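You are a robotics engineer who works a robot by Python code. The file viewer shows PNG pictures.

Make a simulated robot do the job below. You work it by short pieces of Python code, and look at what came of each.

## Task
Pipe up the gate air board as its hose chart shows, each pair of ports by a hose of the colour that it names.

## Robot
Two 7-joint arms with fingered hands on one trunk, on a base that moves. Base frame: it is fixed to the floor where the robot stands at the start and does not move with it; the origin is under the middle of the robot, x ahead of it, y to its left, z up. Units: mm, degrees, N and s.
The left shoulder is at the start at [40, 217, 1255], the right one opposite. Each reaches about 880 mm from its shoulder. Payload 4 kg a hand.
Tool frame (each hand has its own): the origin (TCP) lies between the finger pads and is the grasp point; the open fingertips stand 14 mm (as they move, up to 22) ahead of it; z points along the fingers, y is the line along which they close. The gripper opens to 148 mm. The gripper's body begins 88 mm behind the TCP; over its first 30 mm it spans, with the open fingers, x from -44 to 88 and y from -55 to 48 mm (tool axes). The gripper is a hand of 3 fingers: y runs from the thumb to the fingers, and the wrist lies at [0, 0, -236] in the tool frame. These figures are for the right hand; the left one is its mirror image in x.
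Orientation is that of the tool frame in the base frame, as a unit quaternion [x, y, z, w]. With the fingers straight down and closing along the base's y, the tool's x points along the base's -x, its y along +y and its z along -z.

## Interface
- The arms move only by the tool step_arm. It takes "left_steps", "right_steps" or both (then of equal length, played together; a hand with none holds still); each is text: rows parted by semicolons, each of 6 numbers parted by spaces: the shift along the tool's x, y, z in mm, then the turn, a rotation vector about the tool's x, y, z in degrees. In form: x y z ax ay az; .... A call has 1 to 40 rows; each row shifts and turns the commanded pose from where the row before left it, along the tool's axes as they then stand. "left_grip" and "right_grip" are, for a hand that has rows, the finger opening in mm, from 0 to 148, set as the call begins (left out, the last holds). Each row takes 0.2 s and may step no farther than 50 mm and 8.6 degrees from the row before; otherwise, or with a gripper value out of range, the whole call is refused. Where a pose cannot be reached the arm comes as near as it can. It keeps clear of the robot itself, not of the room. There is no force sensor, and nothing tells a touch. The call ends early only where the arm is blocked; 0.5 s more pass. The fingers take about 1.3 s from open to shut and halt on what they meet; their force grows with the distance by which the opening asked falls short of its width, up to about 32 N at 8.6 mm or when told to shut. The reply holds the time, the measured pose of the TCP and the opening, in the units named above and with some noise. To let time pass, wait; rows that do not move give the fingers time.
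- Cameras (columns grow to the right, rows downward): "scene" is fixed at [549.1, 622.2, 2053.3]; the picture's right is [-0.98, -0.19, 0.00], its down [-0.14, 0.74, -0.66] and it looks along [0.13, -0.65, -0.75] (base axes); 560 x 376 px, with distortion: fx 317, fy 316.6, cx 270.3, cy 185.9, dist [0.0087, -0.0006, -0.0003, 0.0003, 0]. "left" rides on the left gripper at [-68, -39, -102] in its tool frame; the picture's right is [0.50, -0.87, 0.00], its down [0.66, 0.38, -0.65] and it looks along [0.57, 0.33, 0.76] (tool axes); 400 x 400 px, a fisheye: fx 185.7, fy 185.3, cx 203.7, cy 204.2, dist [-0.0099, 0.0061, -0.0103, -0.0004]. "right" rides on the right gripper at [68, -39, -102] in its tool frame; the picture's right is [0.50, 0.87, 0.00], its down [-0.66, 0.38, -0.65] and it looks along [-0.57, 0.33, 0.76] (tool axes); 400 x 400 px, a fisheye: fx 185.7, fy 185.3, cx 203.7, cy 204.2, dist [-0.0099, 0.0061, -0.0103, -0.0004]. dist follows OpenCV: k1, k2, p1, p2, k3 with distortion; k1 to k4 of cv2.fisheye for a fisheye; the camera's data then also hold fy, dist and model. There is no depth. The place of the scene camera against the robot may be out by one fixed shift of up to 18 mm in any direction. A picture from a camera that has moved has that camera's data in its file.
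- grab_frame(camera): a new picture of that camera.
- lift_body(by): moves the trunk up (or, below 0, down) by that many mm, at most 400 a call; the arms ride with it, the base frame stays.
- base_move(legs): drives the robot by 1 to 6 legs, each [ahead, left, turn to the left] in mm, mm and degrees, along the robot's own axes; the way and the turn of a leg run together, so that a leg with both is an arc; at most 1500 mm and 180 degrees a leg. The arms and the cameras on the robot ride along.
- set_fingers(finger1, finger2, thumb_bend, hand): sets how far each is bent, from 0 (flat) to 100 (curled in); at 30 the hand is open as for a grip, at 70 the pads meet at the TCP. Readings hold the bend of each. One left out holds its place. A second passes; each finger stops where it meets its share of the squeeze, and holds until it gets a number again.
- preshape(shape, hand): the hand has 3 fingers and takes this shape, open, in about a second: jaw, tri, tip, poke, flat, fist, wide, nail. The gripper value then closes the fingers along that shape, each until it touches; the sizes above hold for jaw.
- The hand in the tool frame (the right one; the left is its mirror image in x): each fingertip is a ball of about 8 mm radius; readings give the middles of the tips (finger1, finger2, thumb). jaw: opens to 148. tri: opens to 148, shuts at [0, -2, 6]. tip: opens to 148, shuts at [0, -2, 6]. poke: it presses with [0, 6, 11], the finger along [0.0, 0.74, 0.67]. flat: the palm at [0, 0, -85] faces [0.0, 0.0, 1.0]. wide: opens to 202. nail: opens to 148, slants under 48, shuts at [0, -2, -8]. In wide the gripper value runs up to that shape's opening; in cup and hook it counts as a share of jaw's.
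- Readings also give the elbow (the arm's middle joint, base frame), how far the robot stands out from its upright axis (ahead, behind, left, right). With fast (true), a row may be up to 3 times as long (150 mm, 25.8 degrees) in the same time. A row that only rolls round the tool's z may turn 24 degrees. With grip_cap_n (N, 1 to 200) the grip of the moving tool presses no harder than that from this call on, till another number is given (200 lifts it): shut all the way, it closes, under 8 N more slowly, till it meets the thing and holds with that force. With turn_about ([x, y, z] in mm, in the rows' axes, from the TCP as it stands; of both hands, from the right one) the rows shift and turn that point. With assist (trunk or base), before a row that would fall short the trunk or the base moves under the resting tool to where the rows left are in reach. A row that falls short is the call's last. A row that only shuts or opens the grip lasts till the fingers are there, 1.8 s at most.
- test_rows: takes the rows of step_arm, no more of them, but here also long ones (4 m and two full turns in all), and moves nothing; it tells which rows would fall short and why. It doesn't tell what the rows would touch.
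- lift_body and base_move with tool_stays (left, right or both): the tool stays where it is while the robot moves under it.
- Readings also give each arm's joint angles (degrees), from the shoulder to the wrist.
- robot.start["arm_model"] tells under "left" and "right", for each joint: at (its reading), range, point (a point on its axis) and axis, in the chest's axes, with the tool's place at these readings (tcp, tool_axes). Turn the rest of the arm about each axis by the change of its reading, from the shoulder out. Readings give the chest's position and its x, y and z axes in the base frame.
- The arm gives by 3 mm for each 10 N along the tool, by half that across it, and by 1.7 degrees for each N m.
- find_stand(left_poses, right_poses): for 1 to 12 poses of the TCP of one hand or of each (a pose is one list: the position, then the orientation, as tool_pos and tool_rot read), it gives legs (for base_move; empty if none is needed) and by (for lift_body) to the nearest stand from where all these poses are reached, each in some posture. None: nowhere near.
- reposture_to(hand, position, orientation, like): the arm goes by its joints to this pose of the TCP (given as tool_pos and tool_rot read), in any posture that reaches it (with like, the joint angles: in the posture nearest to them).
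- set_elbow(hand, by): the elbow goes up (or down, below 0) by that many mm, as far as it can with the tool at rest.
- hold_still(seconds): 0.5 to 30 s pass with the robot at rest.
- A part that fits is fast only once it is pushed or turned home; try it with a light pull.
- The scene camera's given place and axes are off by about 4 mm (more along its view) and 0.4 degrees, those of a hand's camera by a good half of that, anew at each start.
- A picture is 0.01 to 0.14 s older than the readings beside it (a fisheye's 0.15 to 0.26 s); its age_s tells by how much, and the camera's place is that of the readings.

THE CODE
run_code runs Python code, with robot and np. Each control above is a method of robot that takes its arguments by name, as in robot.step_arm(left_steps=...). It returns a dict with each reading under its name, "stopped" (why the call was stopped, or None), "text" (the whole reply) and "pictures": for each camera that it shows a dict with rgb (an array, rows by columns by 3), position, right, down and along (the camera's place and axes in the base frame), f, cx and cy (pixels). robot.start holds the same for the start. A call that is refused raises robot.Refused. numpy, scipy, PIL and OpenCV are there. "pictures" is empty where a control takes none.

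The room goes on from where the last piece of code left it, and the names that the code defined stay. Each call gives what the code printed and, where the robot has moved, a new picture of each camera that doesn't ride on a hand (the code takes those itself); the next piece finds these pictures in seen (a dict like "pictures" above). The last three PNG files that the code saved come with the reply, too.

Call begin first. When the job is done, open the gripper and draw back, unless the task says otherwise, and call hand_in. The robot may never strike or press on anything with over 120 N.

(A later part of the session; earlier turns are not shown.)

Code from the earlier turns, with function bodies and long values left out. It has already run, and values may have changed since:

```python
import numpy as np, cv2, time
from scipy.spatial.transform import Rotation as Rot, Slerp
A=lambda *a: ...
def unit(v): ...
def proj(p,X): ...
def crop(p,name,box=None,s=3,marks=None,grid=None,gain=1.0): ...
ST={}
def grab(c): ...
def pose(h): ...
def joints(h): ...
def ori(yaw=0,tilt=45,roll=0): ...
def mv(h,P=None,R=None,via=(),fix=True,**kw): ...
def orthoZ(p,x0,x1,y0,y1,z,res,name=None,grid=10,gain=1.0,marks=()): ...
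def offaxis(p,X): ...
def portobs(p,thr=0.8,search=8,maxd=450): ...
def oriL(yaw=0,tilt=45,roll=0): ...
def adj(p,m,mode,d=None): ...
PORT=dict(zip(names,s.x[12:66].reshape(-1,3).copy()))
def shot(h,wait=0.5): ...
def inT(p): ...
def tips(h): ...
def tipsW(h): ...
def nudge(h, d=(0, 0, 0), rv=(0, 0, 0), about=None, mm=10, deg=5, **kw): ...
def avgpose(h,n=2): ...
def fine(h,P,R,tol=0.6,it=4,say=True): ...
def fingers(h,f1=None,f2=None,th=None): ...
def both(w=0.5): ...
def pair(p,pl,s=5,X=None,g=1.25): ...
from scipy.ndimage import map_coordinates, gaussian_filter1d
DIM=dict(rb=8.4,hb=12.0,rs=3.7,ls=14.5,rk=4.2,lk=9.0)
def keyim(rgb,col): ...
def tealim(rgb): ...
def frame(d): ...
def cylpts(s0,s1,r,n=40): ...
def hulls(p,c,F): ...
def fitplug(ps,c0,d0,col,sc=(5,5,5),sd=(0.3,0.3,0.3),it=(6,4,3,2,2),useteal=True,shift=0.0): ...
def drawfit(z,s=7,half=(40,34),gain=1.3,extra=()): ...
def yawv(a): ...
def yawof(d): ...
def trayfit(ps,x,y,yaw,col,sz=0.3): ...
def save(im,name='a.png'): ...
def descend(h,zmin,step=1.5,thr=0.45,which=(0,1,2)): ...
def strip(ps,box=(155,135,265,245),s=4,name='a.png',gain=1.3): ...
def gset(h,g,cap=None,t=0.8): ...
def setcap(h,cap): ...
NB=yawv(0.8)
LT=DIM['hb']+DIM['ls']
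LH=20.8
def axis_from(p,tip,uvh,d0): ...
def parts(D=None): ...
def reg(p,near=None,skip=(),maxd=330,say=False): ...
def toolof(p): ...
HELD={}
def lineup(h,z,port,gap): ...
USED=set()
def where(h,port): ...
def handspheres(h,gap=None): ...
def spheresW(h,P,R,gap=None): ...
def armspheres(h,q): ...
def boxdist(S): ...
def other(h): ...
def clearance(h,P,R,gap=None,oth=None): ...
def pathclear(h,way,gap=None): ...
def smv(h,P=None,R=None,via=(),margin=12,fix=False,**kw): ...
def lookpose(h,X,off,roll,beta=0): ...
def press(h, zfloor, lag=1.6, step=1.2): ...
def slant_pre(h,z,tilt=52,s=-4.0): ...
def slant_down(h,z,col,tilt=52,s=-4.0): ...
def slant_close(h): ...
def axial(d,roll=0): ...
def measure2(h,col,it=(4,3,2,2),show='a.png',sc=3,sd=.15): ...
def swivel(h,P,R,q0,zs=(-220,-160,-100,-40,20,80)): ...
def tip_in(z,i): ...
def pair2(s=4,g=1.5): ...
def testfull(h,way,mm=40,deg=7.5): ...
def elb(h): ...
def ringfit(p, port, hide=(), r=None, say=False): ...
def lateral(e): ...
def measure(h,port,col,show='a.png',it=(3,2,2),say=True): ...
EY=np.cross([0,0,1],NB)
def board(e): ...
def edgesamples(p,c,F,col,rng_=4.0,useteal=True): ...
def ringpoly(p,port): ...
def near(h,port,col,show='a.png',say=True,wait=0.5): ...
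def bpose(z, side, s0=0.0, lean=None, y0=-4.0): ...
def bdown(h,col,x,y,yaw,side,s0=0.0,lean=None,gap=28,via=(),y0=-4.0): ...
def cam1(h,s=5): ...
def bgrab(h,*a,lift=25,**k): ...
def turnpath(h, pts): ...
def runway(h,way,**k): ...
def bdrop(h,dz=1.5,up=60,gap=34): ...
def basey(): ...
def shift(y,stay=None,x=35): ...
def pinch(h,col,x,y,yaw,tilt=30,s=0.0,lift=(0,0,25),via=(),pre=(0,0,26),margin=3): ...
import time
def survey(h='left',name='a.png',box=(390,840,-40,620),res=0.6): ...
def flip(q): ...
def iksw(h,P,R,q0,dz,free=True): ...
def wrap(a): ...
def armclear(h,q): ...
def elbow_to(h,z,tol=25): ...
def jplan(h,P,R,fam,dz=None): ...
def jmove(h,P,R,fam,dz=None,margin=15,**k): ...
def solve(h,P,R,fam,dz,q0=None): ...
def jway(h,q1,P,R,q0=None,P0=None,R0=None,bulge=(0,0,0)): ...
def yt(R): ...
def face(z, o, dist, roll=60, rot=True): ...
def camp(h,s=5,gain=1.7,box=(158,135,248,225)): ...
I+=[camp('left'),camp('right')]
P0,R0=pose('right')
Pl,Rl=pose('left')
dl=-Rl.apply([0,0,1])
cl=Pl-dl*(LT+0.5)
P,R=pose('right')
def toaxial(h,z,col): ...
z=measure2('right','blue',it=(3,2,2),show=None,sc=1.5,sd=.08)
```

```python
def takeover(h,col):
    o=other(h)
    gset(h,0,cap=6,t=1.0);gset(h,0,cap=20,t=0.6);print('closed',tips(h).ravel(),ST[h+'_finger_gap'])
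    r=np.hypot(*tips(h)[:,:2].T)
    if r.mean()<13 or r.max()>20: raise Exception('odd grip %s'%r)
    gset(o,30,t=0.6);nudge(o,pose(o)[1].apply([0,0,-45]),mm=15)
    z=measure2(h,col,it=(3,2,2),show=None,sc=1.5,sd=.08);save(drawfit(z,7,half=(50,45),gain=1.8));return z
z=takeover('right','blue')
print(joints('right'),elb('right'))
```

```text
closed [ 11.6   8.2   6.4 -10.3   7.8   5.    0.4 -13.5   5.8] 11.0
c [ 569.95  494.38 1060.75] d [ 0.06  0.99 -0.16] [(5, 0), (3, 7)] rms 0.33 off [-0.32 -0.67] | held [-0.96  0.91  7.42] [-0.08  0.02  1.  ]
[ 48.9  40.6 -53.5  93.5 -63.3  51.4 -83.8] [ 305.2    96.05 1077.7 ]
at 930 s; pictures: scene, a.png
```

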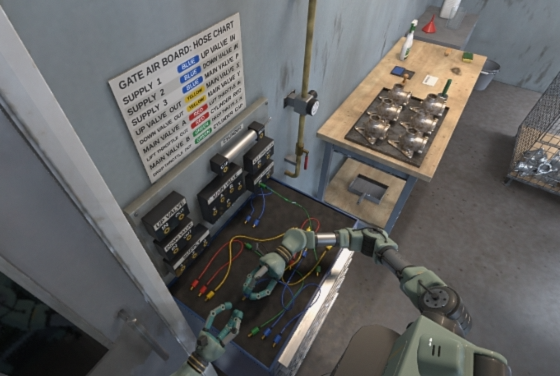

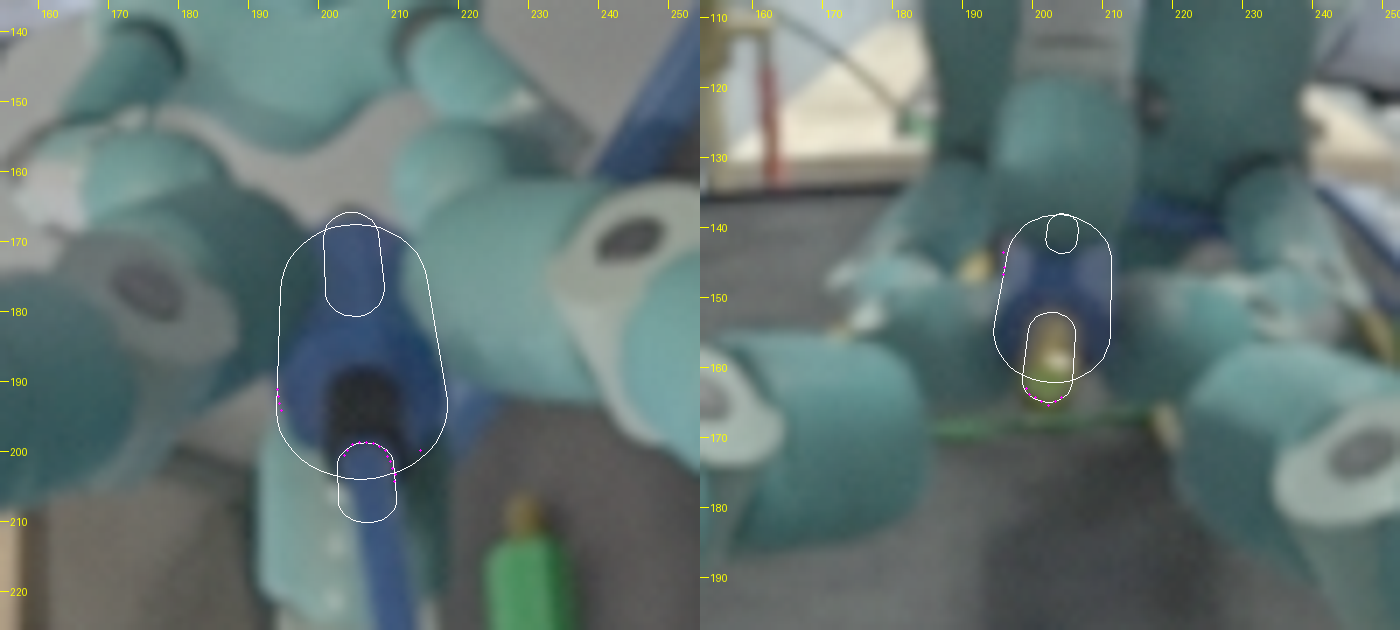

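```python
src='''
def _es(p,c,F,col,rng_=4.0,useteal=True):
    H=hulls(p,c,F);out=[];teal=tealim(p['rgb'])
    behind=(p['position']-c)@F[:,0]<-LH
    ax=unit(np.diff(proj(p,[c,c+F[:,0]]),axis=0)[0]);inside=lambda o,q:cv2.pointPolygonTest(H[o][0].astype(np.float32),(float(q[0]),float(q[1])),True)
    for k in('body','stem','hose','boot'):
        if k in('hose','boot') and not behind: continue
        K=keyim(p['rgb'],'brass' if k=='stem' else col);uv,m=H[k];cen=uv.mean(0)
        uv=np.vstack([uv,uv[:1]]);m=np.vstack([m,m[:1]]);L=np.r_[0,np.cumsum(np.linalg.norm(np.diff(uv,axis=0),axis=1))]
        for s in np.arange(0.5,L[-1],1.0):
            i=min(np.searchsorted(L,s)-1,len(uv)-2);t=(s-L[i])/(L[i+1]-L[i]+1e-9)
            q=uv[i]*(1-t)+uv[i+1]*t;mm=m[i]*(1-t)+m[i+1]*t;e=unit(uv[i+1]-uv[i]);n=A(e[1],-e[0])
            if n@(q-cen)<0:n=-n
            rg=rng_;ut=useteal
            if k=='hose':
                if mm[0]<-LH-4 or (abs(n@ax)<0.5 and inside('body',q)>-1.5 and inside('boot',q)<1): continue
                ut=False
            elif k=='boot':
                if inside('body',q)<3 or inside('hose',q)>-2.5: continue
                n=-n;ut=False;rg=min(rg,3)
            elif any(inside(o,q)>-1.8 for o in H if o!=k and not(behind and k=='body' and o=='stem' and inside(o,q)<0)): continue
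            if k=='body' and behind and mm[0]<-DIM['hb']+0.3 and n@ax<-0.25: ut=False
            if k=='body' and not behind and mm[0]>DIM['hb']-0.3 and n@ax>0.25 and p.get('freefront',True): ut=False
            if k=='stem' and p.get('freefront',True): ut=False
            ts=np.arange(-rg-1.5,rg+1.51,0.25);xy=q[None]+ts[:,None]*n
            if xy.min()<1 or xy.max()>398: continue
            pr=map_coordinates(K,[xy[:,1],xy[:,0]],order=1)
            g=-gaussian_filter1d(pr,2.0,order=1,mode='nearest')*4
            g2=g*(np.abs(ts)<=rg)*np.exp(-(ts/(2*rg))**2)
            j=g2.argmax()
            if g[j]<3 or j<6 or j>len(ts)-7: continue
            if pr[j+6]>0.55*pr[j-6]: continue
            if ut and map_coordinates(teal,[xy[max(j-8,0):j+13,1],xy[max(j-8,0):j+13,0]],order=0).max()>0: continue
            w=np.clip(g[j-5:j+6],0,None)**2;tt=(ts[j-5:j+6]*w).sum()/w.sum()
            out.append((mm,q+tt*n,n,k))
    return out
def sphgap(S,T): return (np.linalg.norm(S[:,None,:3]-T[None,:,:3],axis=2)-S[:,None,3]-T[None,:,3]).min()
def findlook(o,port,elev,Rins=None,dist=180,backs=(20,28,36),rolls=range(-180,180,30),say=False,dzs=(60,-30,130)):
    # elev: 0 = from the observer's own side, 90 = from above
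    h=other(o);sg=1 if o=='left' else -1;X=PORT[port]-NB*20;Rins=Rins or ori(0.8,88);out=[]
    T=np.vstack([spheresW(h,PORT[port]-NB*g,Rins,14) for g in(20,50,75)])
    for back in backs:
        e,b=np.radians(elev),np.radians(back);off=dist*(-NB*np.sin(b)+np.cos(b)*(EY*sg*np.cos(e)+A(0,0,np.sin(e))))
        for roll in rolls:
            for beta in(5,-10):
                P,R=lookpose(o,X,off,roll,beta);S=spheresW(o,P,R,20);c=min(min(boxdist(S).values()),sphgap(S,T))
                if c>18: out.append((min(c,35)-0.6*back+(0 if beta==5 else -3),c,back,roll,beta,P,R))
    out.sort(key=lambda a:-a[0]);res=[]
    for sc,c,back,roll,beta,P,R in out[:14]:
        for dz in dzs:
            q,m,E=solve(o,P,R,1,dz,joints(o))
            if m>10 and min(armclear(o,q).values())>20:
                res.append(dict(P=P,R=R,q=q,dz=dz,c=c,back=back,roll=roll,beta=beta,m=m))
                if say: print(elev,'back',back,'roll',roll,'beta',beta,'clr %.0f'%c,'dz',dz,q.round(),'m %.0f'%m,P.round(),yt(R))
                break
        if len(res)>=4: break
    return res
'''
open('lib12.py','a').write(src);exec(src)
z=measure2('right','blue',it=(3,2,2),show=None,sc=1.5,sd=.08);save(drawfit(z,7,half=(50,45),gain=1.8))
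t0=time.time()
for el in(15,60,100): L=findlook('left','S3',el,say=True)
print(time.time()-t0,joints('left'))
```

```text
c [ 569.53  497.34 1059.91] d [ 0.09  0.99 -0.12] [(16, 0), (6, 5)] rms 0.49 off [-0.37 -1.54] | held [-1.83  1.34 10.47] [-0.04 -0.02  1.  ]
15 back 36 roll -120 beta -10 clr 33 dz 60 [ 103.   28. -117.   89.  109.   21.  -76.] m 30 [ 722.  508. 1218.] [ -52.   88. -120.]
15 back 28 roll -90 beta -10 clr 21 dz 60 [ 103.   28. -118.   85.   58.   24.  -58.] m 29 [ 688.  491. 1207.] [-65.  86. -91.]
15 back 36 roll -120 beta 5 clr 19 dz 60 [ 102.   26. -110.   84. -113.    5.  154.] m 18 [ 731.  496. 1188.] [ -52.   73. -120.]
60 back 20 roll 60 beta -10 clr 25 dz 60 [ 100.   19.  -93.   69. -103.   81.  -86.] m 42 [ 686.  557. 1126.] [-53.  26.  60.]
60 back 28 roll 90 beta -10 clr 28 dz 60 [ 100.   21.  -95.   78. -114.   72.  -91.] m 44 [ 706.  570. 1123.] [-33.  32.  98.]
60 back 36 roll -90 beta -10 clr 26 dz 60 [  99.    9.  -84.   71. -125.   59.  109.] m 32 [ 732.  417. 1229.] [-40.  54. -94.]
100 back 36 roll -180 beta -10 clr 30 dz 130 [ 113.   -7. -110.   55. -132.   99. -132.] m 16 [ 727.  527. 1208.] [  27.   43. -170.]
100 back 36 roll -180 beta 5 clr 24 dz 60 [  99.   -1.  -81.   56. -152.  105. -144.] m 12 [ 735.  506. 1183.] [  7.  35. 174.]
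100 back 28 roll 150 beta -10 clr 21 dz 130 [ 113.  -10. -113.   48. -120.  106. -108.] m 13 [ 691.  527. 1186.] [ 39.  31. 167.]
2.3596138954162598 [  71.7   37.1 -102.1   75.    -0.2   68.4  154.2]
at 930 s; pictures: scene, a.png
```

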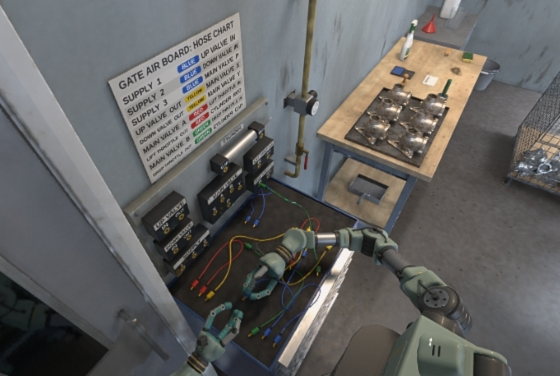

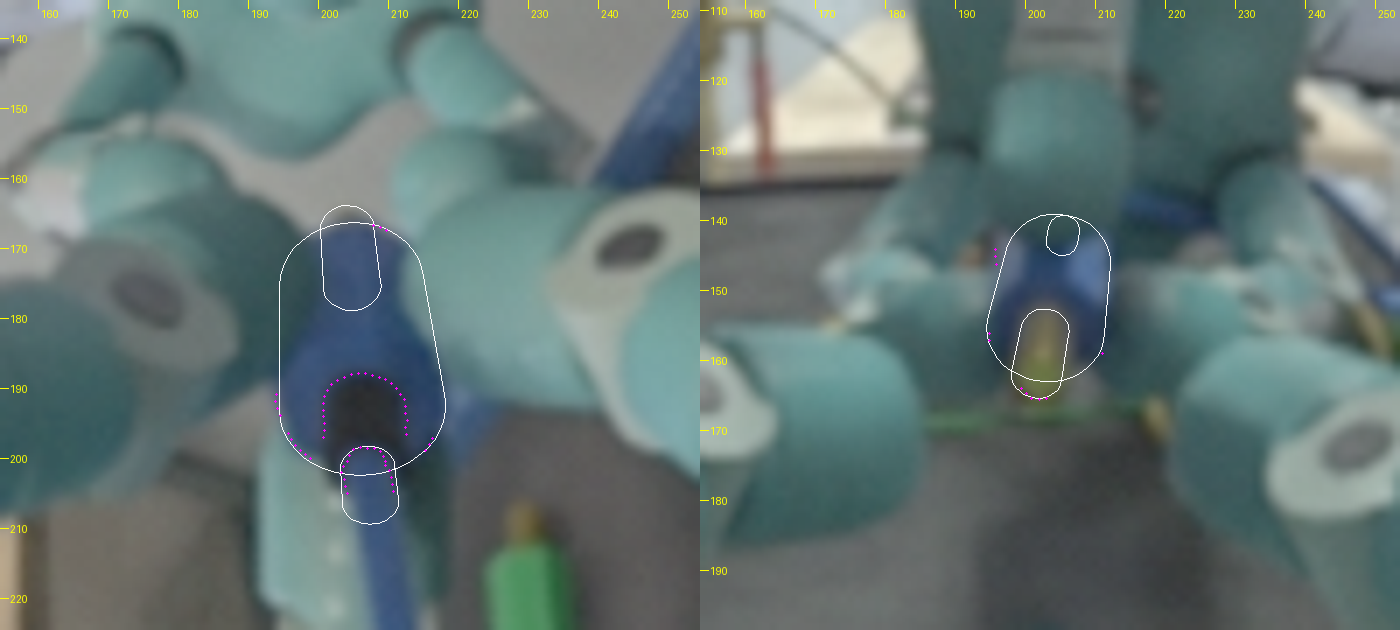

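```python
def circ(h):
    t=tips(h)[:,:2];M=2*(t[1:]-t[0]);b=(t[1:]**2).sum(1)-(t[0]**2).sum();return np.linalg.solve(M,b)
print(circ('right'));HELD['c']=np.r_[circ('right')*0.7,8.5];HELD['d']=A(-0.03,0,1);HELD['d']=unit(HELD['d'])
smv('left',pose('left')[0]+A(0,70,60),pose('left')[1])
h='right'
nudge(h,(0,0,35),mm=15)
elbow_to(h,1190);print(joints(h))
Pp=PORT['S3']-NB*(34+70)
way,c,ac=jplan(h,Pp,ori(0.8,88),-1,-60)
print([tuple(yt(w[1]).astype(int).tolist()) for w in way])
jmove(h,Pp,ori(0.8,88),-1,-60)
print(tips(h).ravel())
crop(shot('right'),'a.png',None,s=2,gain=1.3);crop(shot('left'),'b.png',None,s=2,gain=1.3)
```

```text
[0.8  0.04]
left at [ 571.26  638.43 1114.3 ] err [ 0.05 -0.08  0.9 ] [0.03 0.19 0.03] gap 30.0 q [  79.   46. -103.   79.   -3.   74.  159.]
[  74.9   47.4  -89.6   96.   -21.    37.5 -105. ]
q [  75.   47.  -90.   96.  -21.   38. -105.] -> [  81.   26. -107.  111.   20. -106.  -41.] box [ 577.  451. 1098.] [ 681.  484. 1105.] hand clr {} arm clr {}
[(76, 82, 1), (71, 81, 3), (65, 81, 4), (60, 81, 5), (54, 81, 7), (49, 80, 8), (44, 80, 9), (39, 80, 9), (34, 80, 10), (28, 80, 10), (23, 80, 9), (17, 81, 8), (12, 83, 6), (6, 85, 4), (1, 88, 0)]
q [  75.   47.  -90.   96.  -21.   38. -105.] -> [  81.   26. -107.  111.   20. -106.  -41.] box [ 577.  451. 1098.] [ 681.  484. 1105.] hand clr {} arm clr {}
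right at [ 679.45  450.93 1105.2 ] err [-1.63  0.33 -0.09] [0.05 0.11 0.24] gap 11.0 q [ 63.  27. -82. 113.   9. -98. -64.]
elbow [ 375.6   173.52 1107.4 ]
[ 10.4   8.3   6.9 -10.3   7.8   5.    0.4 -13.5   5.8]
at 939 s; pictures: scene, a.png, b.png
```

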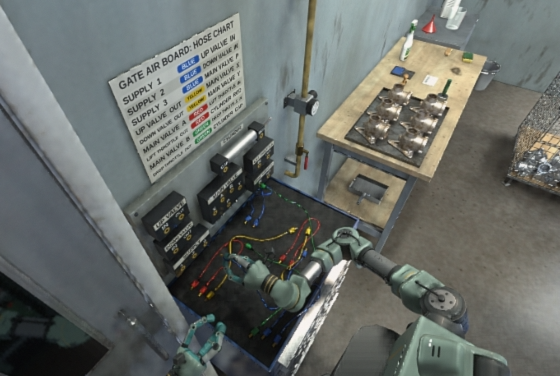

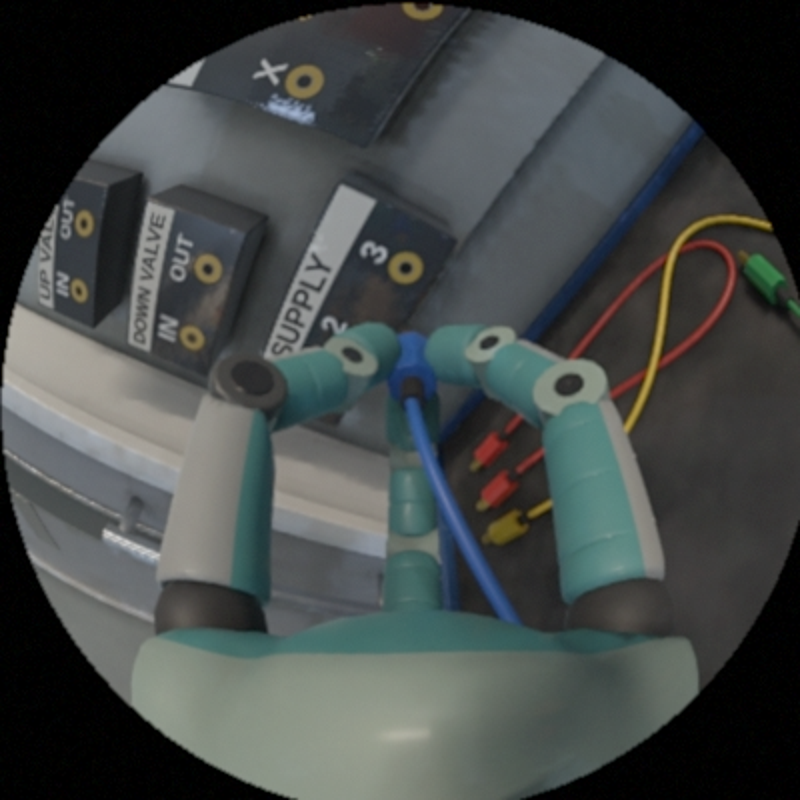

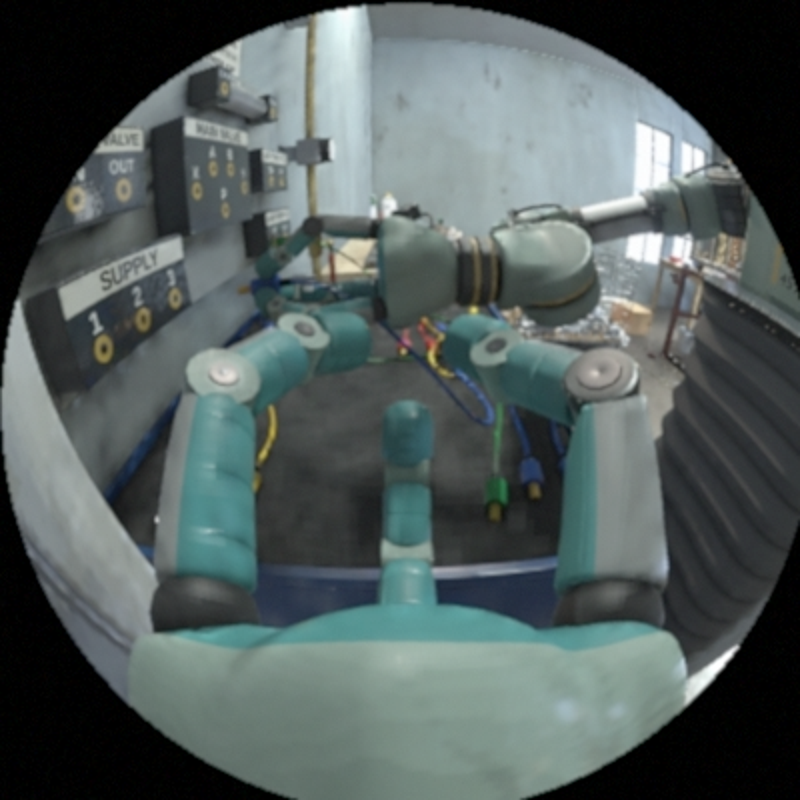

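```python
elbow_to('right',1180)
gset('left',20,t=0.5)
L=findlook('left','S3',55,say=True,rolls=range(30,100,15))[0]
Pl,Rl=L['P'],L['R']
jmove('left',A(600,640,1170),Rl,1,L['dz'])
smv('left',Pl,Rl,margin=15)
smv('right',PORT['S3']-NB*(34+33),ori(0.8,88))
z=measure('right','S3','blue',show=None,it=(4,3,2,2));save(drawfit(z,7,half=(55,45),gain=1.5,extra=[PORT['S3']]))
```

```text
55 back 28 roll 75 beta -10 clr 25 dz 60 [ 101.   24. -100.   82. -107.   63.  -77.] m 47 [ 692.  563. 1109.] [-42.  34.  79.]
55 back 20 roll 60 beta -10 clr 20 dz 60 [101.  21. -98.  70. -95.  71. -89.] m 44 [ 692.  563. 1116.] [-57.  30.  60.]
55 back 28 roll 90 beta -10 clr 19 dz 60 [ 101.   23.  -99.   78. -108.   63.  -93.] m 46 [ 714.  574. 1116.] [-38.  35.  97.]
55 back 36 roll 90 beta -10 clr 21 dz 60 [ 101.   25. -102.   90. -123.   60.  -66.] m 41 [ 695.  565. 1105.] [-30.  40.  96.]
q [  78.   46. -103.   79.   -3.   74.  159.] -> [ 101.   41.  -86.  106. -116.   80.  -75.] box [ 573.  638. 1116.] [ 600.  640. 1170.] hand clr {'handle': 6} arm clr {}
Traceback (most recent call last):
  File "code139", line 5, in <module>
    jmove('left',A(600,640,1170),Rl,1,L['dz'])
    ~~~~~^^^^^^^^^^^^^^^^^^^^^^^^^^^^^^^^^^^^^
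Exception: too close
at 942 s; pictures: scene
```

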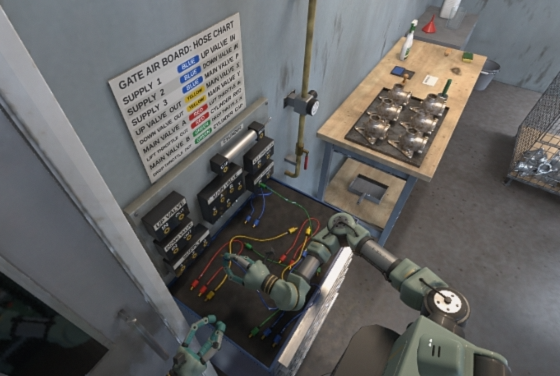

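```python
jmove('left',A(555,620,1170),Rl,1,L['dz'])
smv('left',Pl,Rl,margin=15,via=[(A(640,590,1140),Rl)])
smv('right',PORT['S3']-NB*(34+33),ori(0.8,88))
z=measure('right','S3','blue',show=None,it=(4,3,2,2));save(drawfit(z,7,half=(55,45),gain=1.5,extra=[PORT['S3']]))
```

```text
q [  78.   46. -103.   79.   -3.   74.  159.] -> [ 101.   42.  -84.  116. -120.   84.  -66.] box [ 555.  620. 1116.] [ 571.  637. 1170.] hand clr {'handle': 38} arm clr {}
left at [ 557.93  617.55 1169.1 ] err [ 2.93 -2.45 -0.9 ] [ 0.08  0.11 -0.05] gap 20.3 q [ 111.   41.  -97.  117. -113.   72.  -60.]
elbow [ 350.59  965.51 1361.7 ]
left at [ 692.28  561.96 1108.1 ] err [-0.2  -1.18 -1.21] [-0.02  0.22 -0.1 ] gap 20.3 q [ 100.   24.  -98.   83. -109.   64.  -76.]
right at [ 717.63  452.78 1106.7 ] err [-0.45  1.66  1.41] [ 0.07 -0.58 -0.23] gap 10.6 q [  78.   25. -101.  104.   14.  -98.  -48.]
tip-port [-34.15   3.81   0.58] d [ 1.    0.08 -0.03] [(19, 0), (25, 29)] rms 0.50 ring 72 72 held tip [-2.49 -0.04 33.42] [-0.07  0.    1.  ] px [203.42 167.87]
at 958 s; pictures: scene, a.png
```

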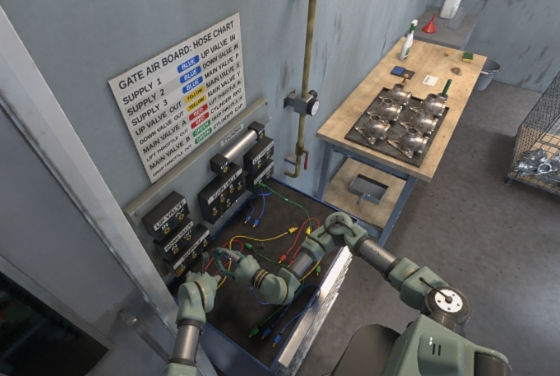

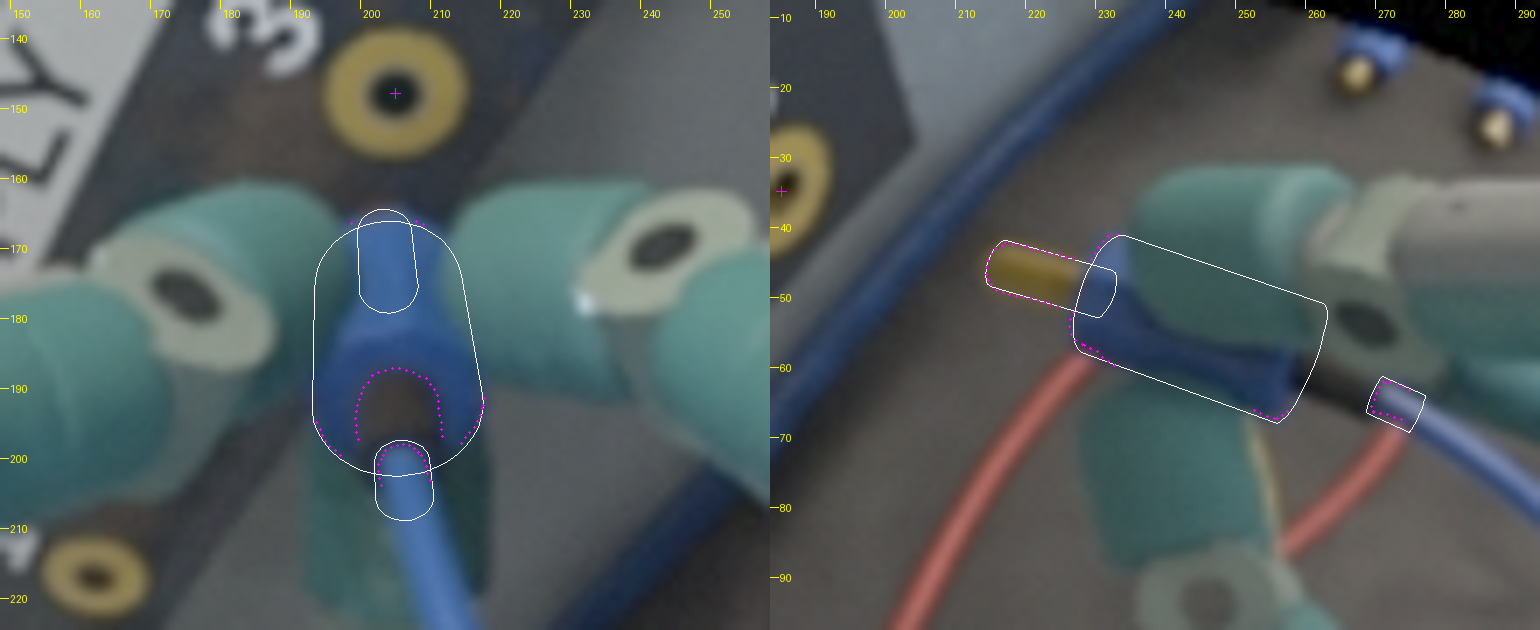

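```python
src='''
def align(h,port,col,z=None):
    z=z or measure(h,port,col,show=None)
    lineup(h,z,port,32)
    z=measure(h,port,col,show=None);I=[drawfit(z,5,half=(50,36),gain=1.5,extra=[PORT[port]])]
    if z['rms']>0.8: save(I[0]);raise Exception('poor fit')
    lineup(h,z,port,10)
    for gap,tol in((9,0.5),(2.5,0.35)):
        for i in range(6):
            n=near(h,port,col,show=None);e=n['e']
            if np.abs(e[1:]).max()>6 or e[0]>-0.3: save(n['im']);raise Exception('odd reading')
            if np.hypot(*e[1:])<tol and abs(e[0]+gap)<1.0: break
            k=1.0 if np.hypot(*e[1:])>0.8 else 0.8
            nudge(h,board(A(-gap-e[0],-k*e[1],-k*e[2])),mm=4)
    I.append(n['im']);save(np.vstack(I));return n
'''
open('lib12.py','a').write(src);exec(src)
n=align('right','S3','blue',z)
```

```text
tip-port [-31.83   0.45   0.01] d [1.   0.02 0.01] [(21, 0), (25, 28)] rms 0.56 ring 72 72 held tip [-2.45 -0.55 33.27] [-0.07 -0.01  1.  ] px [202.91 167.65]
near [-9.07 -1.79 -0.55] own [-8.44 -1.23 -1.06] ringn 35 62 [(10, 19)] miss [0.5, 0.4] tcp [-42.05  -0.27  -2.19]
near [-8.01  1.28  0.68] own [-8.77  1.54  0.23] ringn 39 59 [(12, 14)] miss [0.9, 0.8] tcp [-42.44   1.19   0.01]
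near [-9.37  0.02  0.22] own [-9.05  0.52 -0.29] ringn 38 62 [(13, 19)] miss [0.6, 0.5] tcp [-42.67   0.45  -1.99]
near [-9.27 -0.04  0.14] own [-8.95  0.48 -0.38] ringn 39 61 [(13, 19)] miss [0.6, 0.5] tcp [-42.63   0.36  -1.99]
near [-2.15 -0.04 -0.08] own [-2.55  0.23 -0.48] ringn 29 56 [(13, 4)] miss [0.7, 0.6] tcp [-37.78  -0.12  -0.39]
at 965 s; pictures: scene, a.png
```

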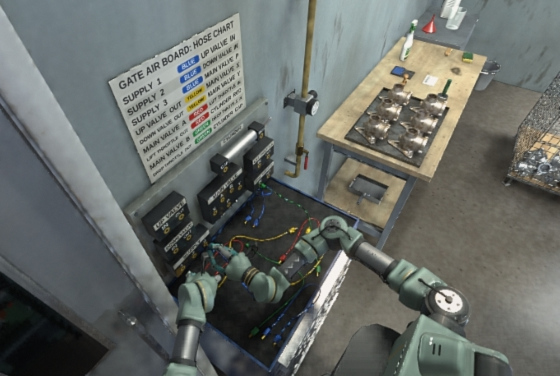

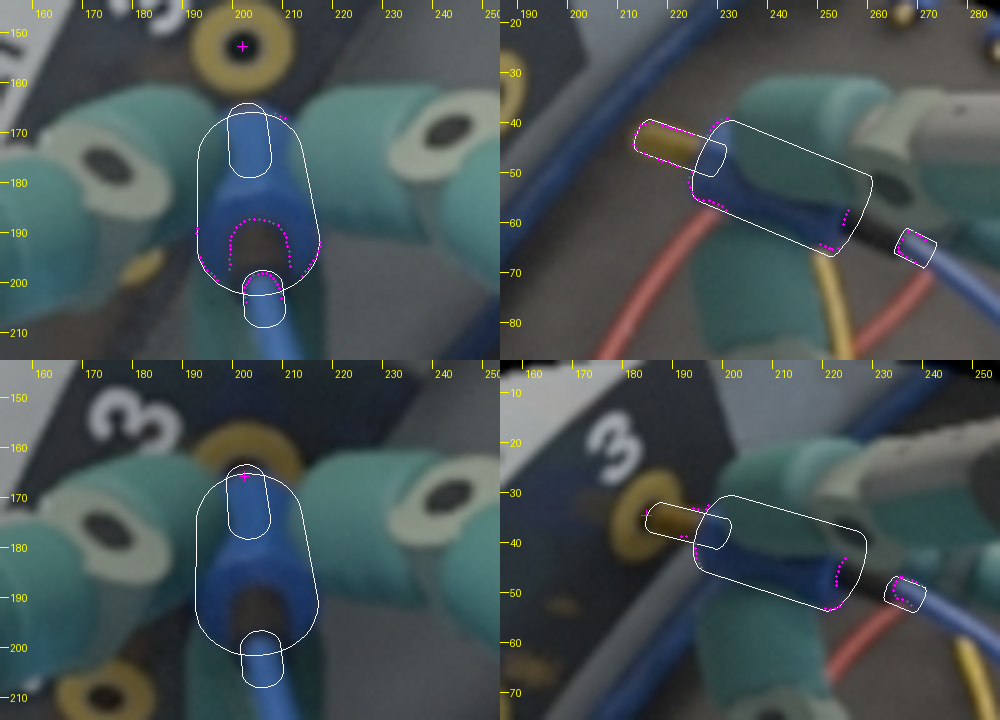

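```python
src='''
def pushin(h,port,col,n,maxcmd=23):
    cmd=n['e'][0];I=[]
    def step(d):
        nonlocal cmd
        nudge(h,NB*d,mm=2);cmd+=d;n=near(h,port,col,show=None,say=False);print('  cmd %.1f seen'%cmd,n['e'],'own',n['e0'],'tips',tips(h)[:,2]);return n
    n=step(3.2-cmd)
    if n['e'][0]<1.6:
        nudge(h,-NB*6,mm=3);save(n['im']);raise Exception('blocked at the face')
    n=step(3.0);setcap(h,32);gset(h,0,cap=32,t=0.5)
    while cmd<maxcmd:
        n=step(3.0 if cmd<14 else 2.0)
        if n['e'][0]>12.0: break
        if n['e'][0]<4.5: nudge(h,-NB*(cmd-n['e'][0]),mm=3);save(n['im']);raise Exception('jammed early')
    I.append(n['im']);deep=n['e'][0]
    if deep<=12.0:
        nudge(h,-NB*(cmd-deep),mm=3);save(n['im']);raise Exception('not home')
    n=step(deep-cmd-0.5);n=step(-3.0);I.append(n['im']);ok=n['e'][0]>11.3
    step(3.0);save(np.vstack(I));print('SEATED' if ok else 'PULLED OUT');return ok
'''
open('lib12.py','a').write(src);exec(src)
ok=pushin('right','S3','blue',n)
```

```text
cmd 3.2 seen [2.07 0.12 0.89] own [1.7  0.42 0.44] tips [6.2 5.  5.8]
  cmd 6.2 seen [5.41 0.13 0.83] own [5.85 0.45 0.54] tips [6.  5.  5.8]
  cmd 9.2 seen [6.83 0.16 0.68] own [7.53 0.38 0.58] tips [6.  4.8 5. ]
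  cmd 12.2 seen [7.59 0.23 0.94] own [8.25 0.5  0.75] tips [6.  4.8 5. ]
  cmd 15.2 seen [8.33 0.07 1.1 ] own [9.41 0.65 0.64] tips [6.  4.8 5. ]
  cmd 17.2 seen [11.64 -0.4   0.44] own [12.55 -0.14  0.33] tips [6.  4.8 5.6]
  cmd 19.2 seen [12.53 -0.5   0.56] own [13.75 -0.17  0.45] tips [6.  4.8 4.8]
  cmd 12.0 seen [12.64 -0.49  0.19] own [13.09 -0.32  0.09] tips [6.  4.4 4.8]
  cmd 9.0 seen [12.43 -0.67  0.12] own [12.62 -0.58  0.05] tips [6.  4.4 4.8]
  cmd 12.0 seen [12.4  -0.55  0.09] own [12.74 -0.46  0.05] tips [6.  4.4 4.8]
SEATED
at 983 s; pictures: scene, a.png
```

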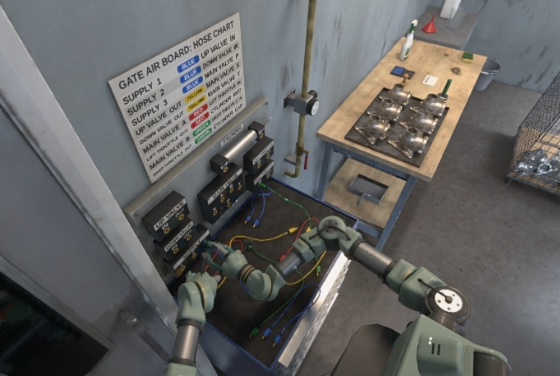

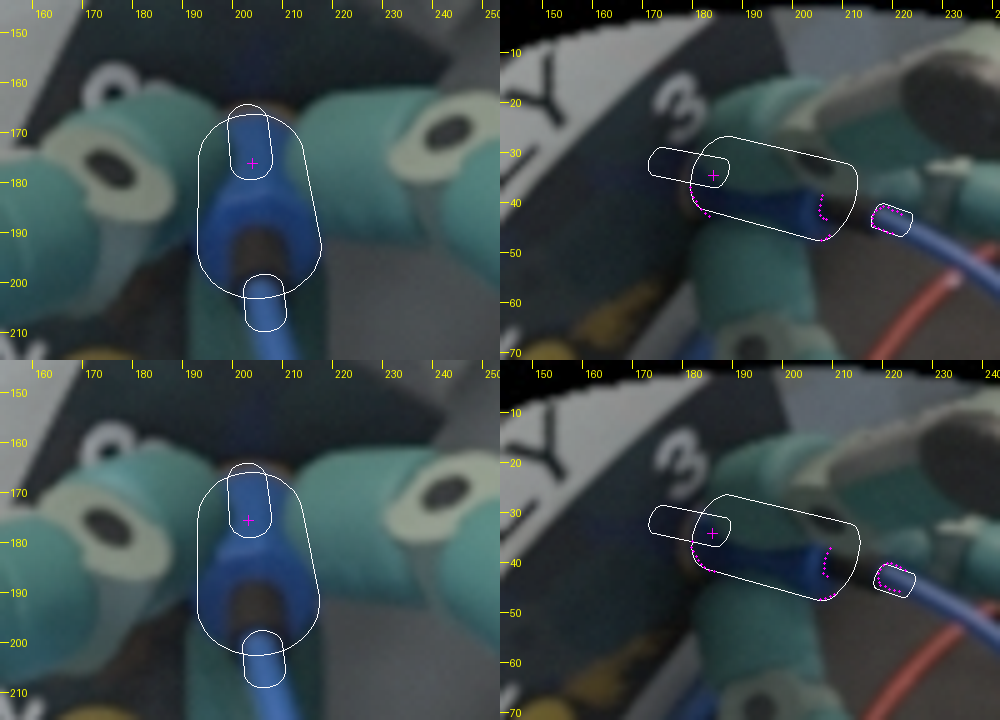

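```python
def release(h,port,col,back=(-50,0,60)):
    gset(h,34,t=0.8);nudge(h,(-30,0,8),mm=8);USED.add(port)
    po=reg(shot(other(h)),skip=(port,));ph=reg(shot(h,0),skip=(port,))
    z=fitplug([ph,po],PORT[port]-NB*(DIM['hb']+0.8),NB,col,it=(3,2,2),sc=(2,1,1),sd=(.03,.03,.03),shift=0.5)
    print('seated',port,'depth/lateral',lateral(z['tip']-PORT[port]),z['d'],z['n'],'rms %.2f'%z['rms'])
    save(drawfit(z,6,half=(50,40),gain=1.5),'b.png');nudge(h,back,mm=15)
release('right','S3','blue')
ps=grab('scene');orthoZ(ps,380,850,-60,640,964,0.6,'c.png',50,1.2)
crop(shot('left'),'a.png',None,s=2,gain=1.3)
```

```text
seated S3 depth/lateral [11.75  0.16  0.08] [ 1.    0.02 -0.  ] [(59, 0), (54, 1)] rms 0.37
at 989 s; pictures: scene, b.png, c.png, a.png
```

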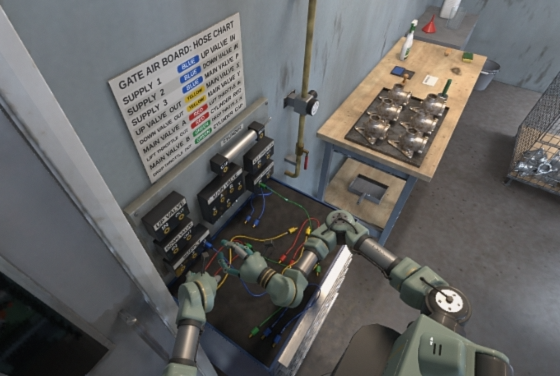

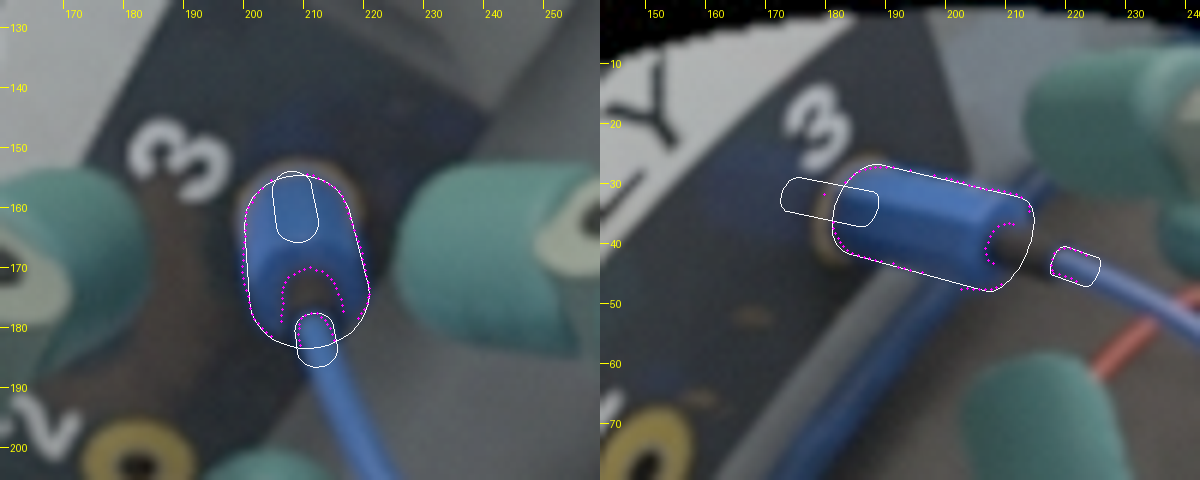

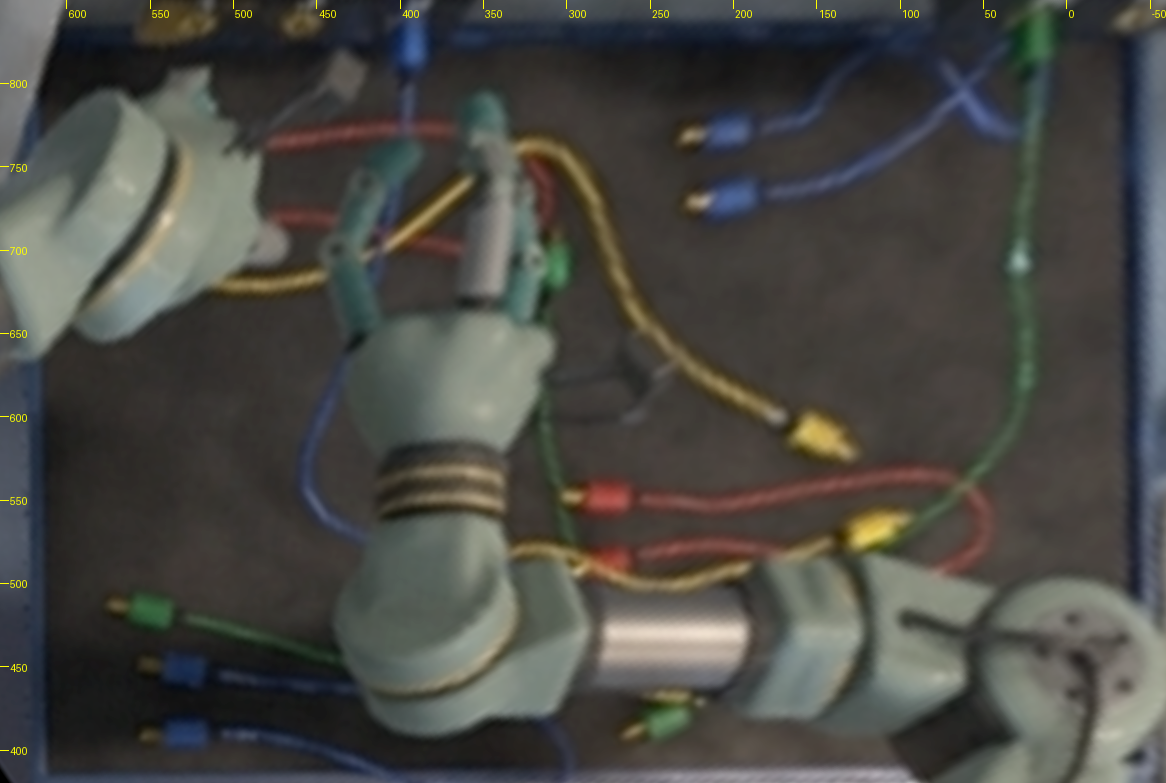

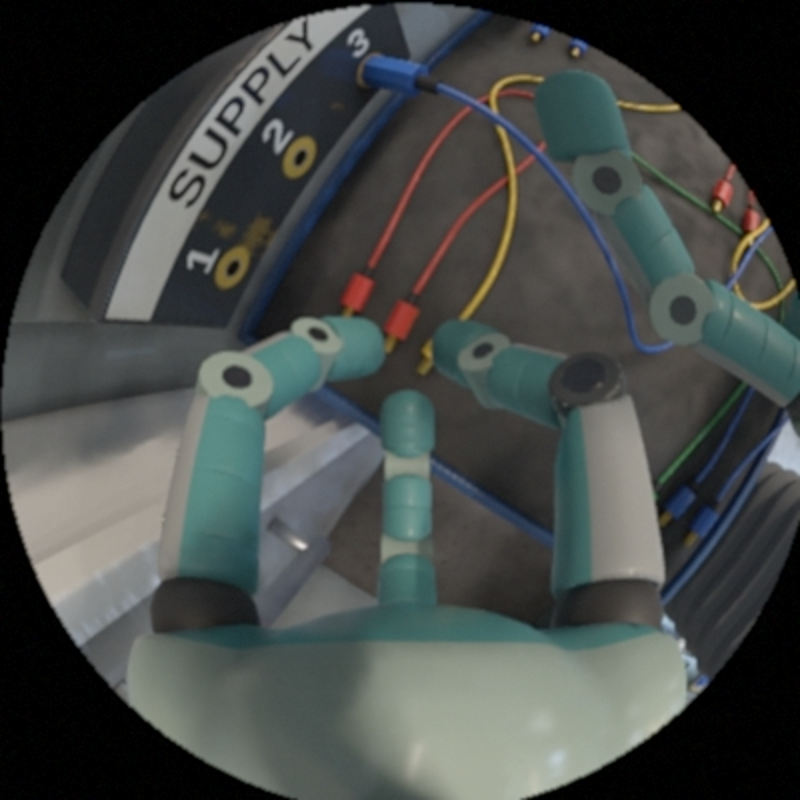

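```python
h='right';port='S3'
R=pose(h)[1]
nudge(h,(50,0,-60),mm=15)
c=PORT[port]-NB*(DIM['hb']+1.5)
fine(h,c-R.apply(HELD['c'])-NB*12,R,tol=1.0,it=2);fine(h,c-R.apply(HELD['c']),R,tol=0.7,it=3)
def depth(h,port,col,own=False):
    po=reg(shot(other(h)),skip=(port,));z=fitplug([po],PORT[port]-NB*(DIM['hb']+1.2),NB,col,it=(3,2,2),sc=(2,.05,.05),sd=(.003,.003,.003))
    return lateral(z['tip']-PORT[port])[0],z
print('before',[round(depth(h,port,'blue')[0],2) for i in range(3)])
gset(h,0,cap=6,t=1.0);gset(h,0,cap=32,t=0.8);print(tips(h).ravel())
cmd=0
for d in(0,4,2,2,2,1.5,-11.5):
    if d: nudge(h,NB*d,mm=2)
    cmd+=d;print(cmd,[round(depth(h,port,'blue')[0],2) for i in range(2)],lateral(avgpose(h,3)[0]-PORT[port]),tips(h)[:,2])
gset(h,34,t=0.8);nudge(h,(-30,0,8),mm=8)
print('after',[round(depth(h,port,'blue')[0],2) for i in range(3)]);save(drawfit(depth(h,port,'blue')[1],9,half=(40,30),gain=1.5))
```

```text
right fine [ 750.92  450.57 1105.2 ] left [ 0.79  0.91 -0.2 ] 1
right fine [ 762.91  450.29 1105.5 ] left [ 0.8   1.36 -0.5 ] 2
before [np.float64(12.21), np.float64(12.26), np.float64(12.27)]
[ 11.1   6.3   4.9 -10.8   7.5   5.4  -0.3 -12.    5.6]
0 [np.float64(11.9), np.float64(11.81)] [-22.16  -0.47   0.11] [4.2 4.2 4.8]
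4 [np.float64(12.43), np.float64(12.47)] [-20.52   0.1   -0.29] [4.2 4.3 4.8]
6 [np.float64(12.51), np.float64(12.54)] [-20.97  -0.99  -0.29] [4.2 4.3 4.8]
8 [np.float64(12.19), np.float64(12.41)] [-20.44  -0.95  -0.59] [4.2 4.3 4.8]
10 [np.float64(12.23), np.float64(12.22)] [-20.22   0.33  -0.09] [4.1 4.7 4.8]
11.5 [np.float64(12.27), np.float64(12.08)] [-20.09   0.28  -0.19] [4.1 4.7 4.8]
0.0 [np.float64(12.16), np.float64(12.16)] [-19.27   0.65  -0.69] [5.4 5.3 6.5]
after [np.float64(12.21), np.float64(12.24), np.float64(12.23)]
at 1030 s; pictures: scene, a.png
```

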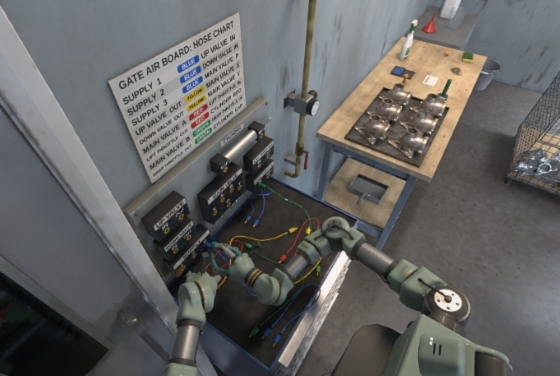

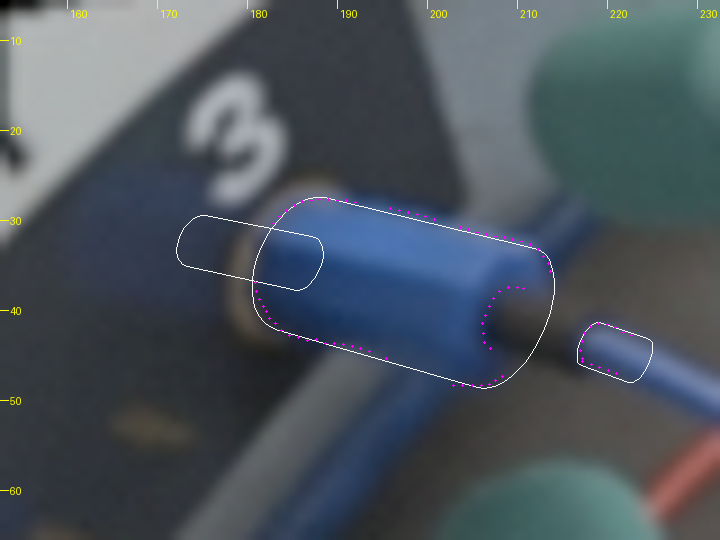

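```python
nudge('right',(-50,0,60),mm=15)
smv('left',A(600,620,1170),pose('left')[1],via=[(A(660,590,1140),pose('left')[1])])
gset('right',148,t=0.5) if False else None
for dz in(-60,0,60):
    for y in(0,180,-20,200): print(dz,y,solve('right',A(514,230,1050),ori(y,0),1,dz)[:2])
way,c,ac=jplan('right',A(520,260,1130),ori(20,10),1,30)
print([tuple(yt(w[1]).astype(int).tolist()) for w in way])
```

```text
Traceback (most recent call last):
  File "code145", line 2, in <module>
    smv('left',A(600,620,1170),pose('left')[1],via=[(A(660,590,1140),pose('left')[1])])
    ~~~^^^^^^^^^^^^^^^^^^^^^^^^^^^^^^^^^^^^^^^^^^^^^^^^^^^^^^^^^^^^^^^^^^^^^^^^^^^^^^^^
Exception: too close: {'other': 10}
at 1032 s; pictures: scene
```

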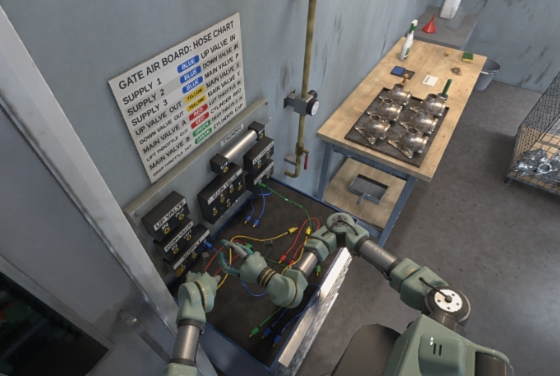

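```python
print(clearance('right',*pose('right'))['other'])
smv('right',pose('right')[0]+A(-10,-70,10),margin=5)
smv('left',A(600,620,1170),pose('left')[1],via=[(A(660,590,1140),pose('left')[1])])
for dz in(-60,0,60):
    for y in(0,180,-20,200): print(dz,y,solve('right',A(514,230,1050),ori(y,0),1,dz)[:2])
way,c,ac=jplan('right',A(520,260,1130),ori(20,10),1,30)
print([tuple(yt(w[1]).astype(int).tolist()) for w in way])
```

```text
7.496351406965367
right at [ 675.62  382.21 1185.8 ] err [ 2.25 -0.74  2.5 ] [-0.05 -0.07  0.04] gap 33.7 q [  78.   36.  -89.  121.   22. -106.  -56.]
left at [ 599.83  624.93 1168.6 ] err [-0.17  4.93 -1.4 ] [-0.02 -0.14 -0.03] gap 20.3
left at [ 599.83  624.93 1168.6 ] err [-0.17  4.93 -1.4 ] [-0.02 -0.14 -0.03] gap 20.3 q [ 108.   39.  -97.  107. -111.   71.  -69.]
-60 0 (array([  72.89,   50.63,  -60.19,  103.89, -150.02,  138.76,   -3.88]), np.float64(13.983673808715366))
-60 180 (array([  72.9 ,   50.61,  -60.2 ,  103.88, -150.02,  138.76,  176.14]), np.float64(-4.1368755976765215))
-60 -20 (array([  72.89,   50.63,  -60.19,  103.9 , -150.01,  138.76,   16.13]), np.float64(13.98605554059165))
-60 200 (array([  72.9 ,   50.61,  -60.2 ,  103.88, -150.02,  138.76,  156.14]), np.float64(13.983388878305135))
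0 0 (array([  89.38,   53.85,  -84.59,  103.88, -128.14,  116.43,   11.  ]), np.float64(35.86197520217371))
0 180 (array([  89.38,   53.82,  -84.59,  103.87, -128.14,  116.43, -168.98]), np.float64(3.0153331502984884))
0 -20 (array([  89.38,   53.85,  -84.59,  103.89, -128.14,  116.43,   31.01]), np.float64(35.86260136827883))
0 200 (array([  89.38,   53.83,  -84.59,  103.88, -128.14,  116.43,  171.02]), np.float64(0.9789827001417848))
60 0 (array([ 106.61,   52.56, -109.56,  103.88, -111.63,   97.95,   18.98]), np.float64(37.444079209874246))
60 180 (array([ 106.6 ,   52.53, -109.55,  103.87, -111.63,   97.95, -161.01]), np.float64(10.989007665688234))
60 -20 (array([ 106.61,   52.56, -109.56,  103.89, -111.63,   97.95,   38.98]), np.float64(37.44498905948403))
60 200 (array([ 106.6 ,   52.53, -109.55,  103.87, -111.63,   97.95,  178.99]), np.float64(-6.994597207467848))
q [  78.   36.  -89.  121.   22. -106.  -56.] -> [  96.   54.  -79.  110. -127.  118.   -4.] box [ 520.  260. 1130.] [ 668.  378. 1183.] hand clr {} arm clr {}
[(2, 91, 5), (7, 92, 8), (12, 92, 11), (17, 93, 14), (21, 93, 15), (26, 92, 16), (31, 91, 17), (35, 90, 17), (39, 87, 17), (43, 84, 17), (46, 81, 17), (49, 77, 17), (52, 72, 17), (54, 66, 17), (56, 61, 18), (57, 55, 18), (57, 48, 19), (57, 42, 20), (55, 35, 20), (52, 29, 20), (48, 22, 18), (39, 16, 14), (20, 10, 0)]
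at 1034 s; pictures: scene
```

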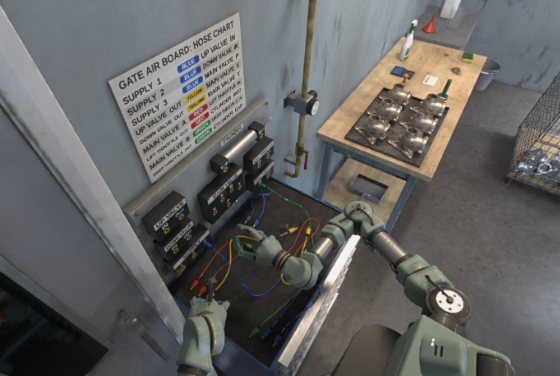

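```python
jmove('right',A(520,260,1110),ori(20,10),1,30)
gset('right',148,t=0.5)
p=survey('right',box=(390,840,-40,620));orthoZ(p,420,620,120,390,966,0.25,'b.png',20,1.3)
```

```text
q [  78.   36.  -89.  121.   22. -106.  -56.] -> [  97.   55.  -84.  111. -125.  112.   -0.] box [ 520.  260. 1110.] [ 668.  377. 1182.] hand clr {} arm clr {}
right at [ 516.7   257.47 1108.4 ] err [-3.3  -2.53 -1.6 ] [-0.09 -0.02 -0.29] gap 34.3 q [ 128.   51. -126.  112. -100.   82.   11.]
elbow [ 280.22   46.1  1395.6 ]
at 1042 s; pictures: scene, a.png, b.png
```

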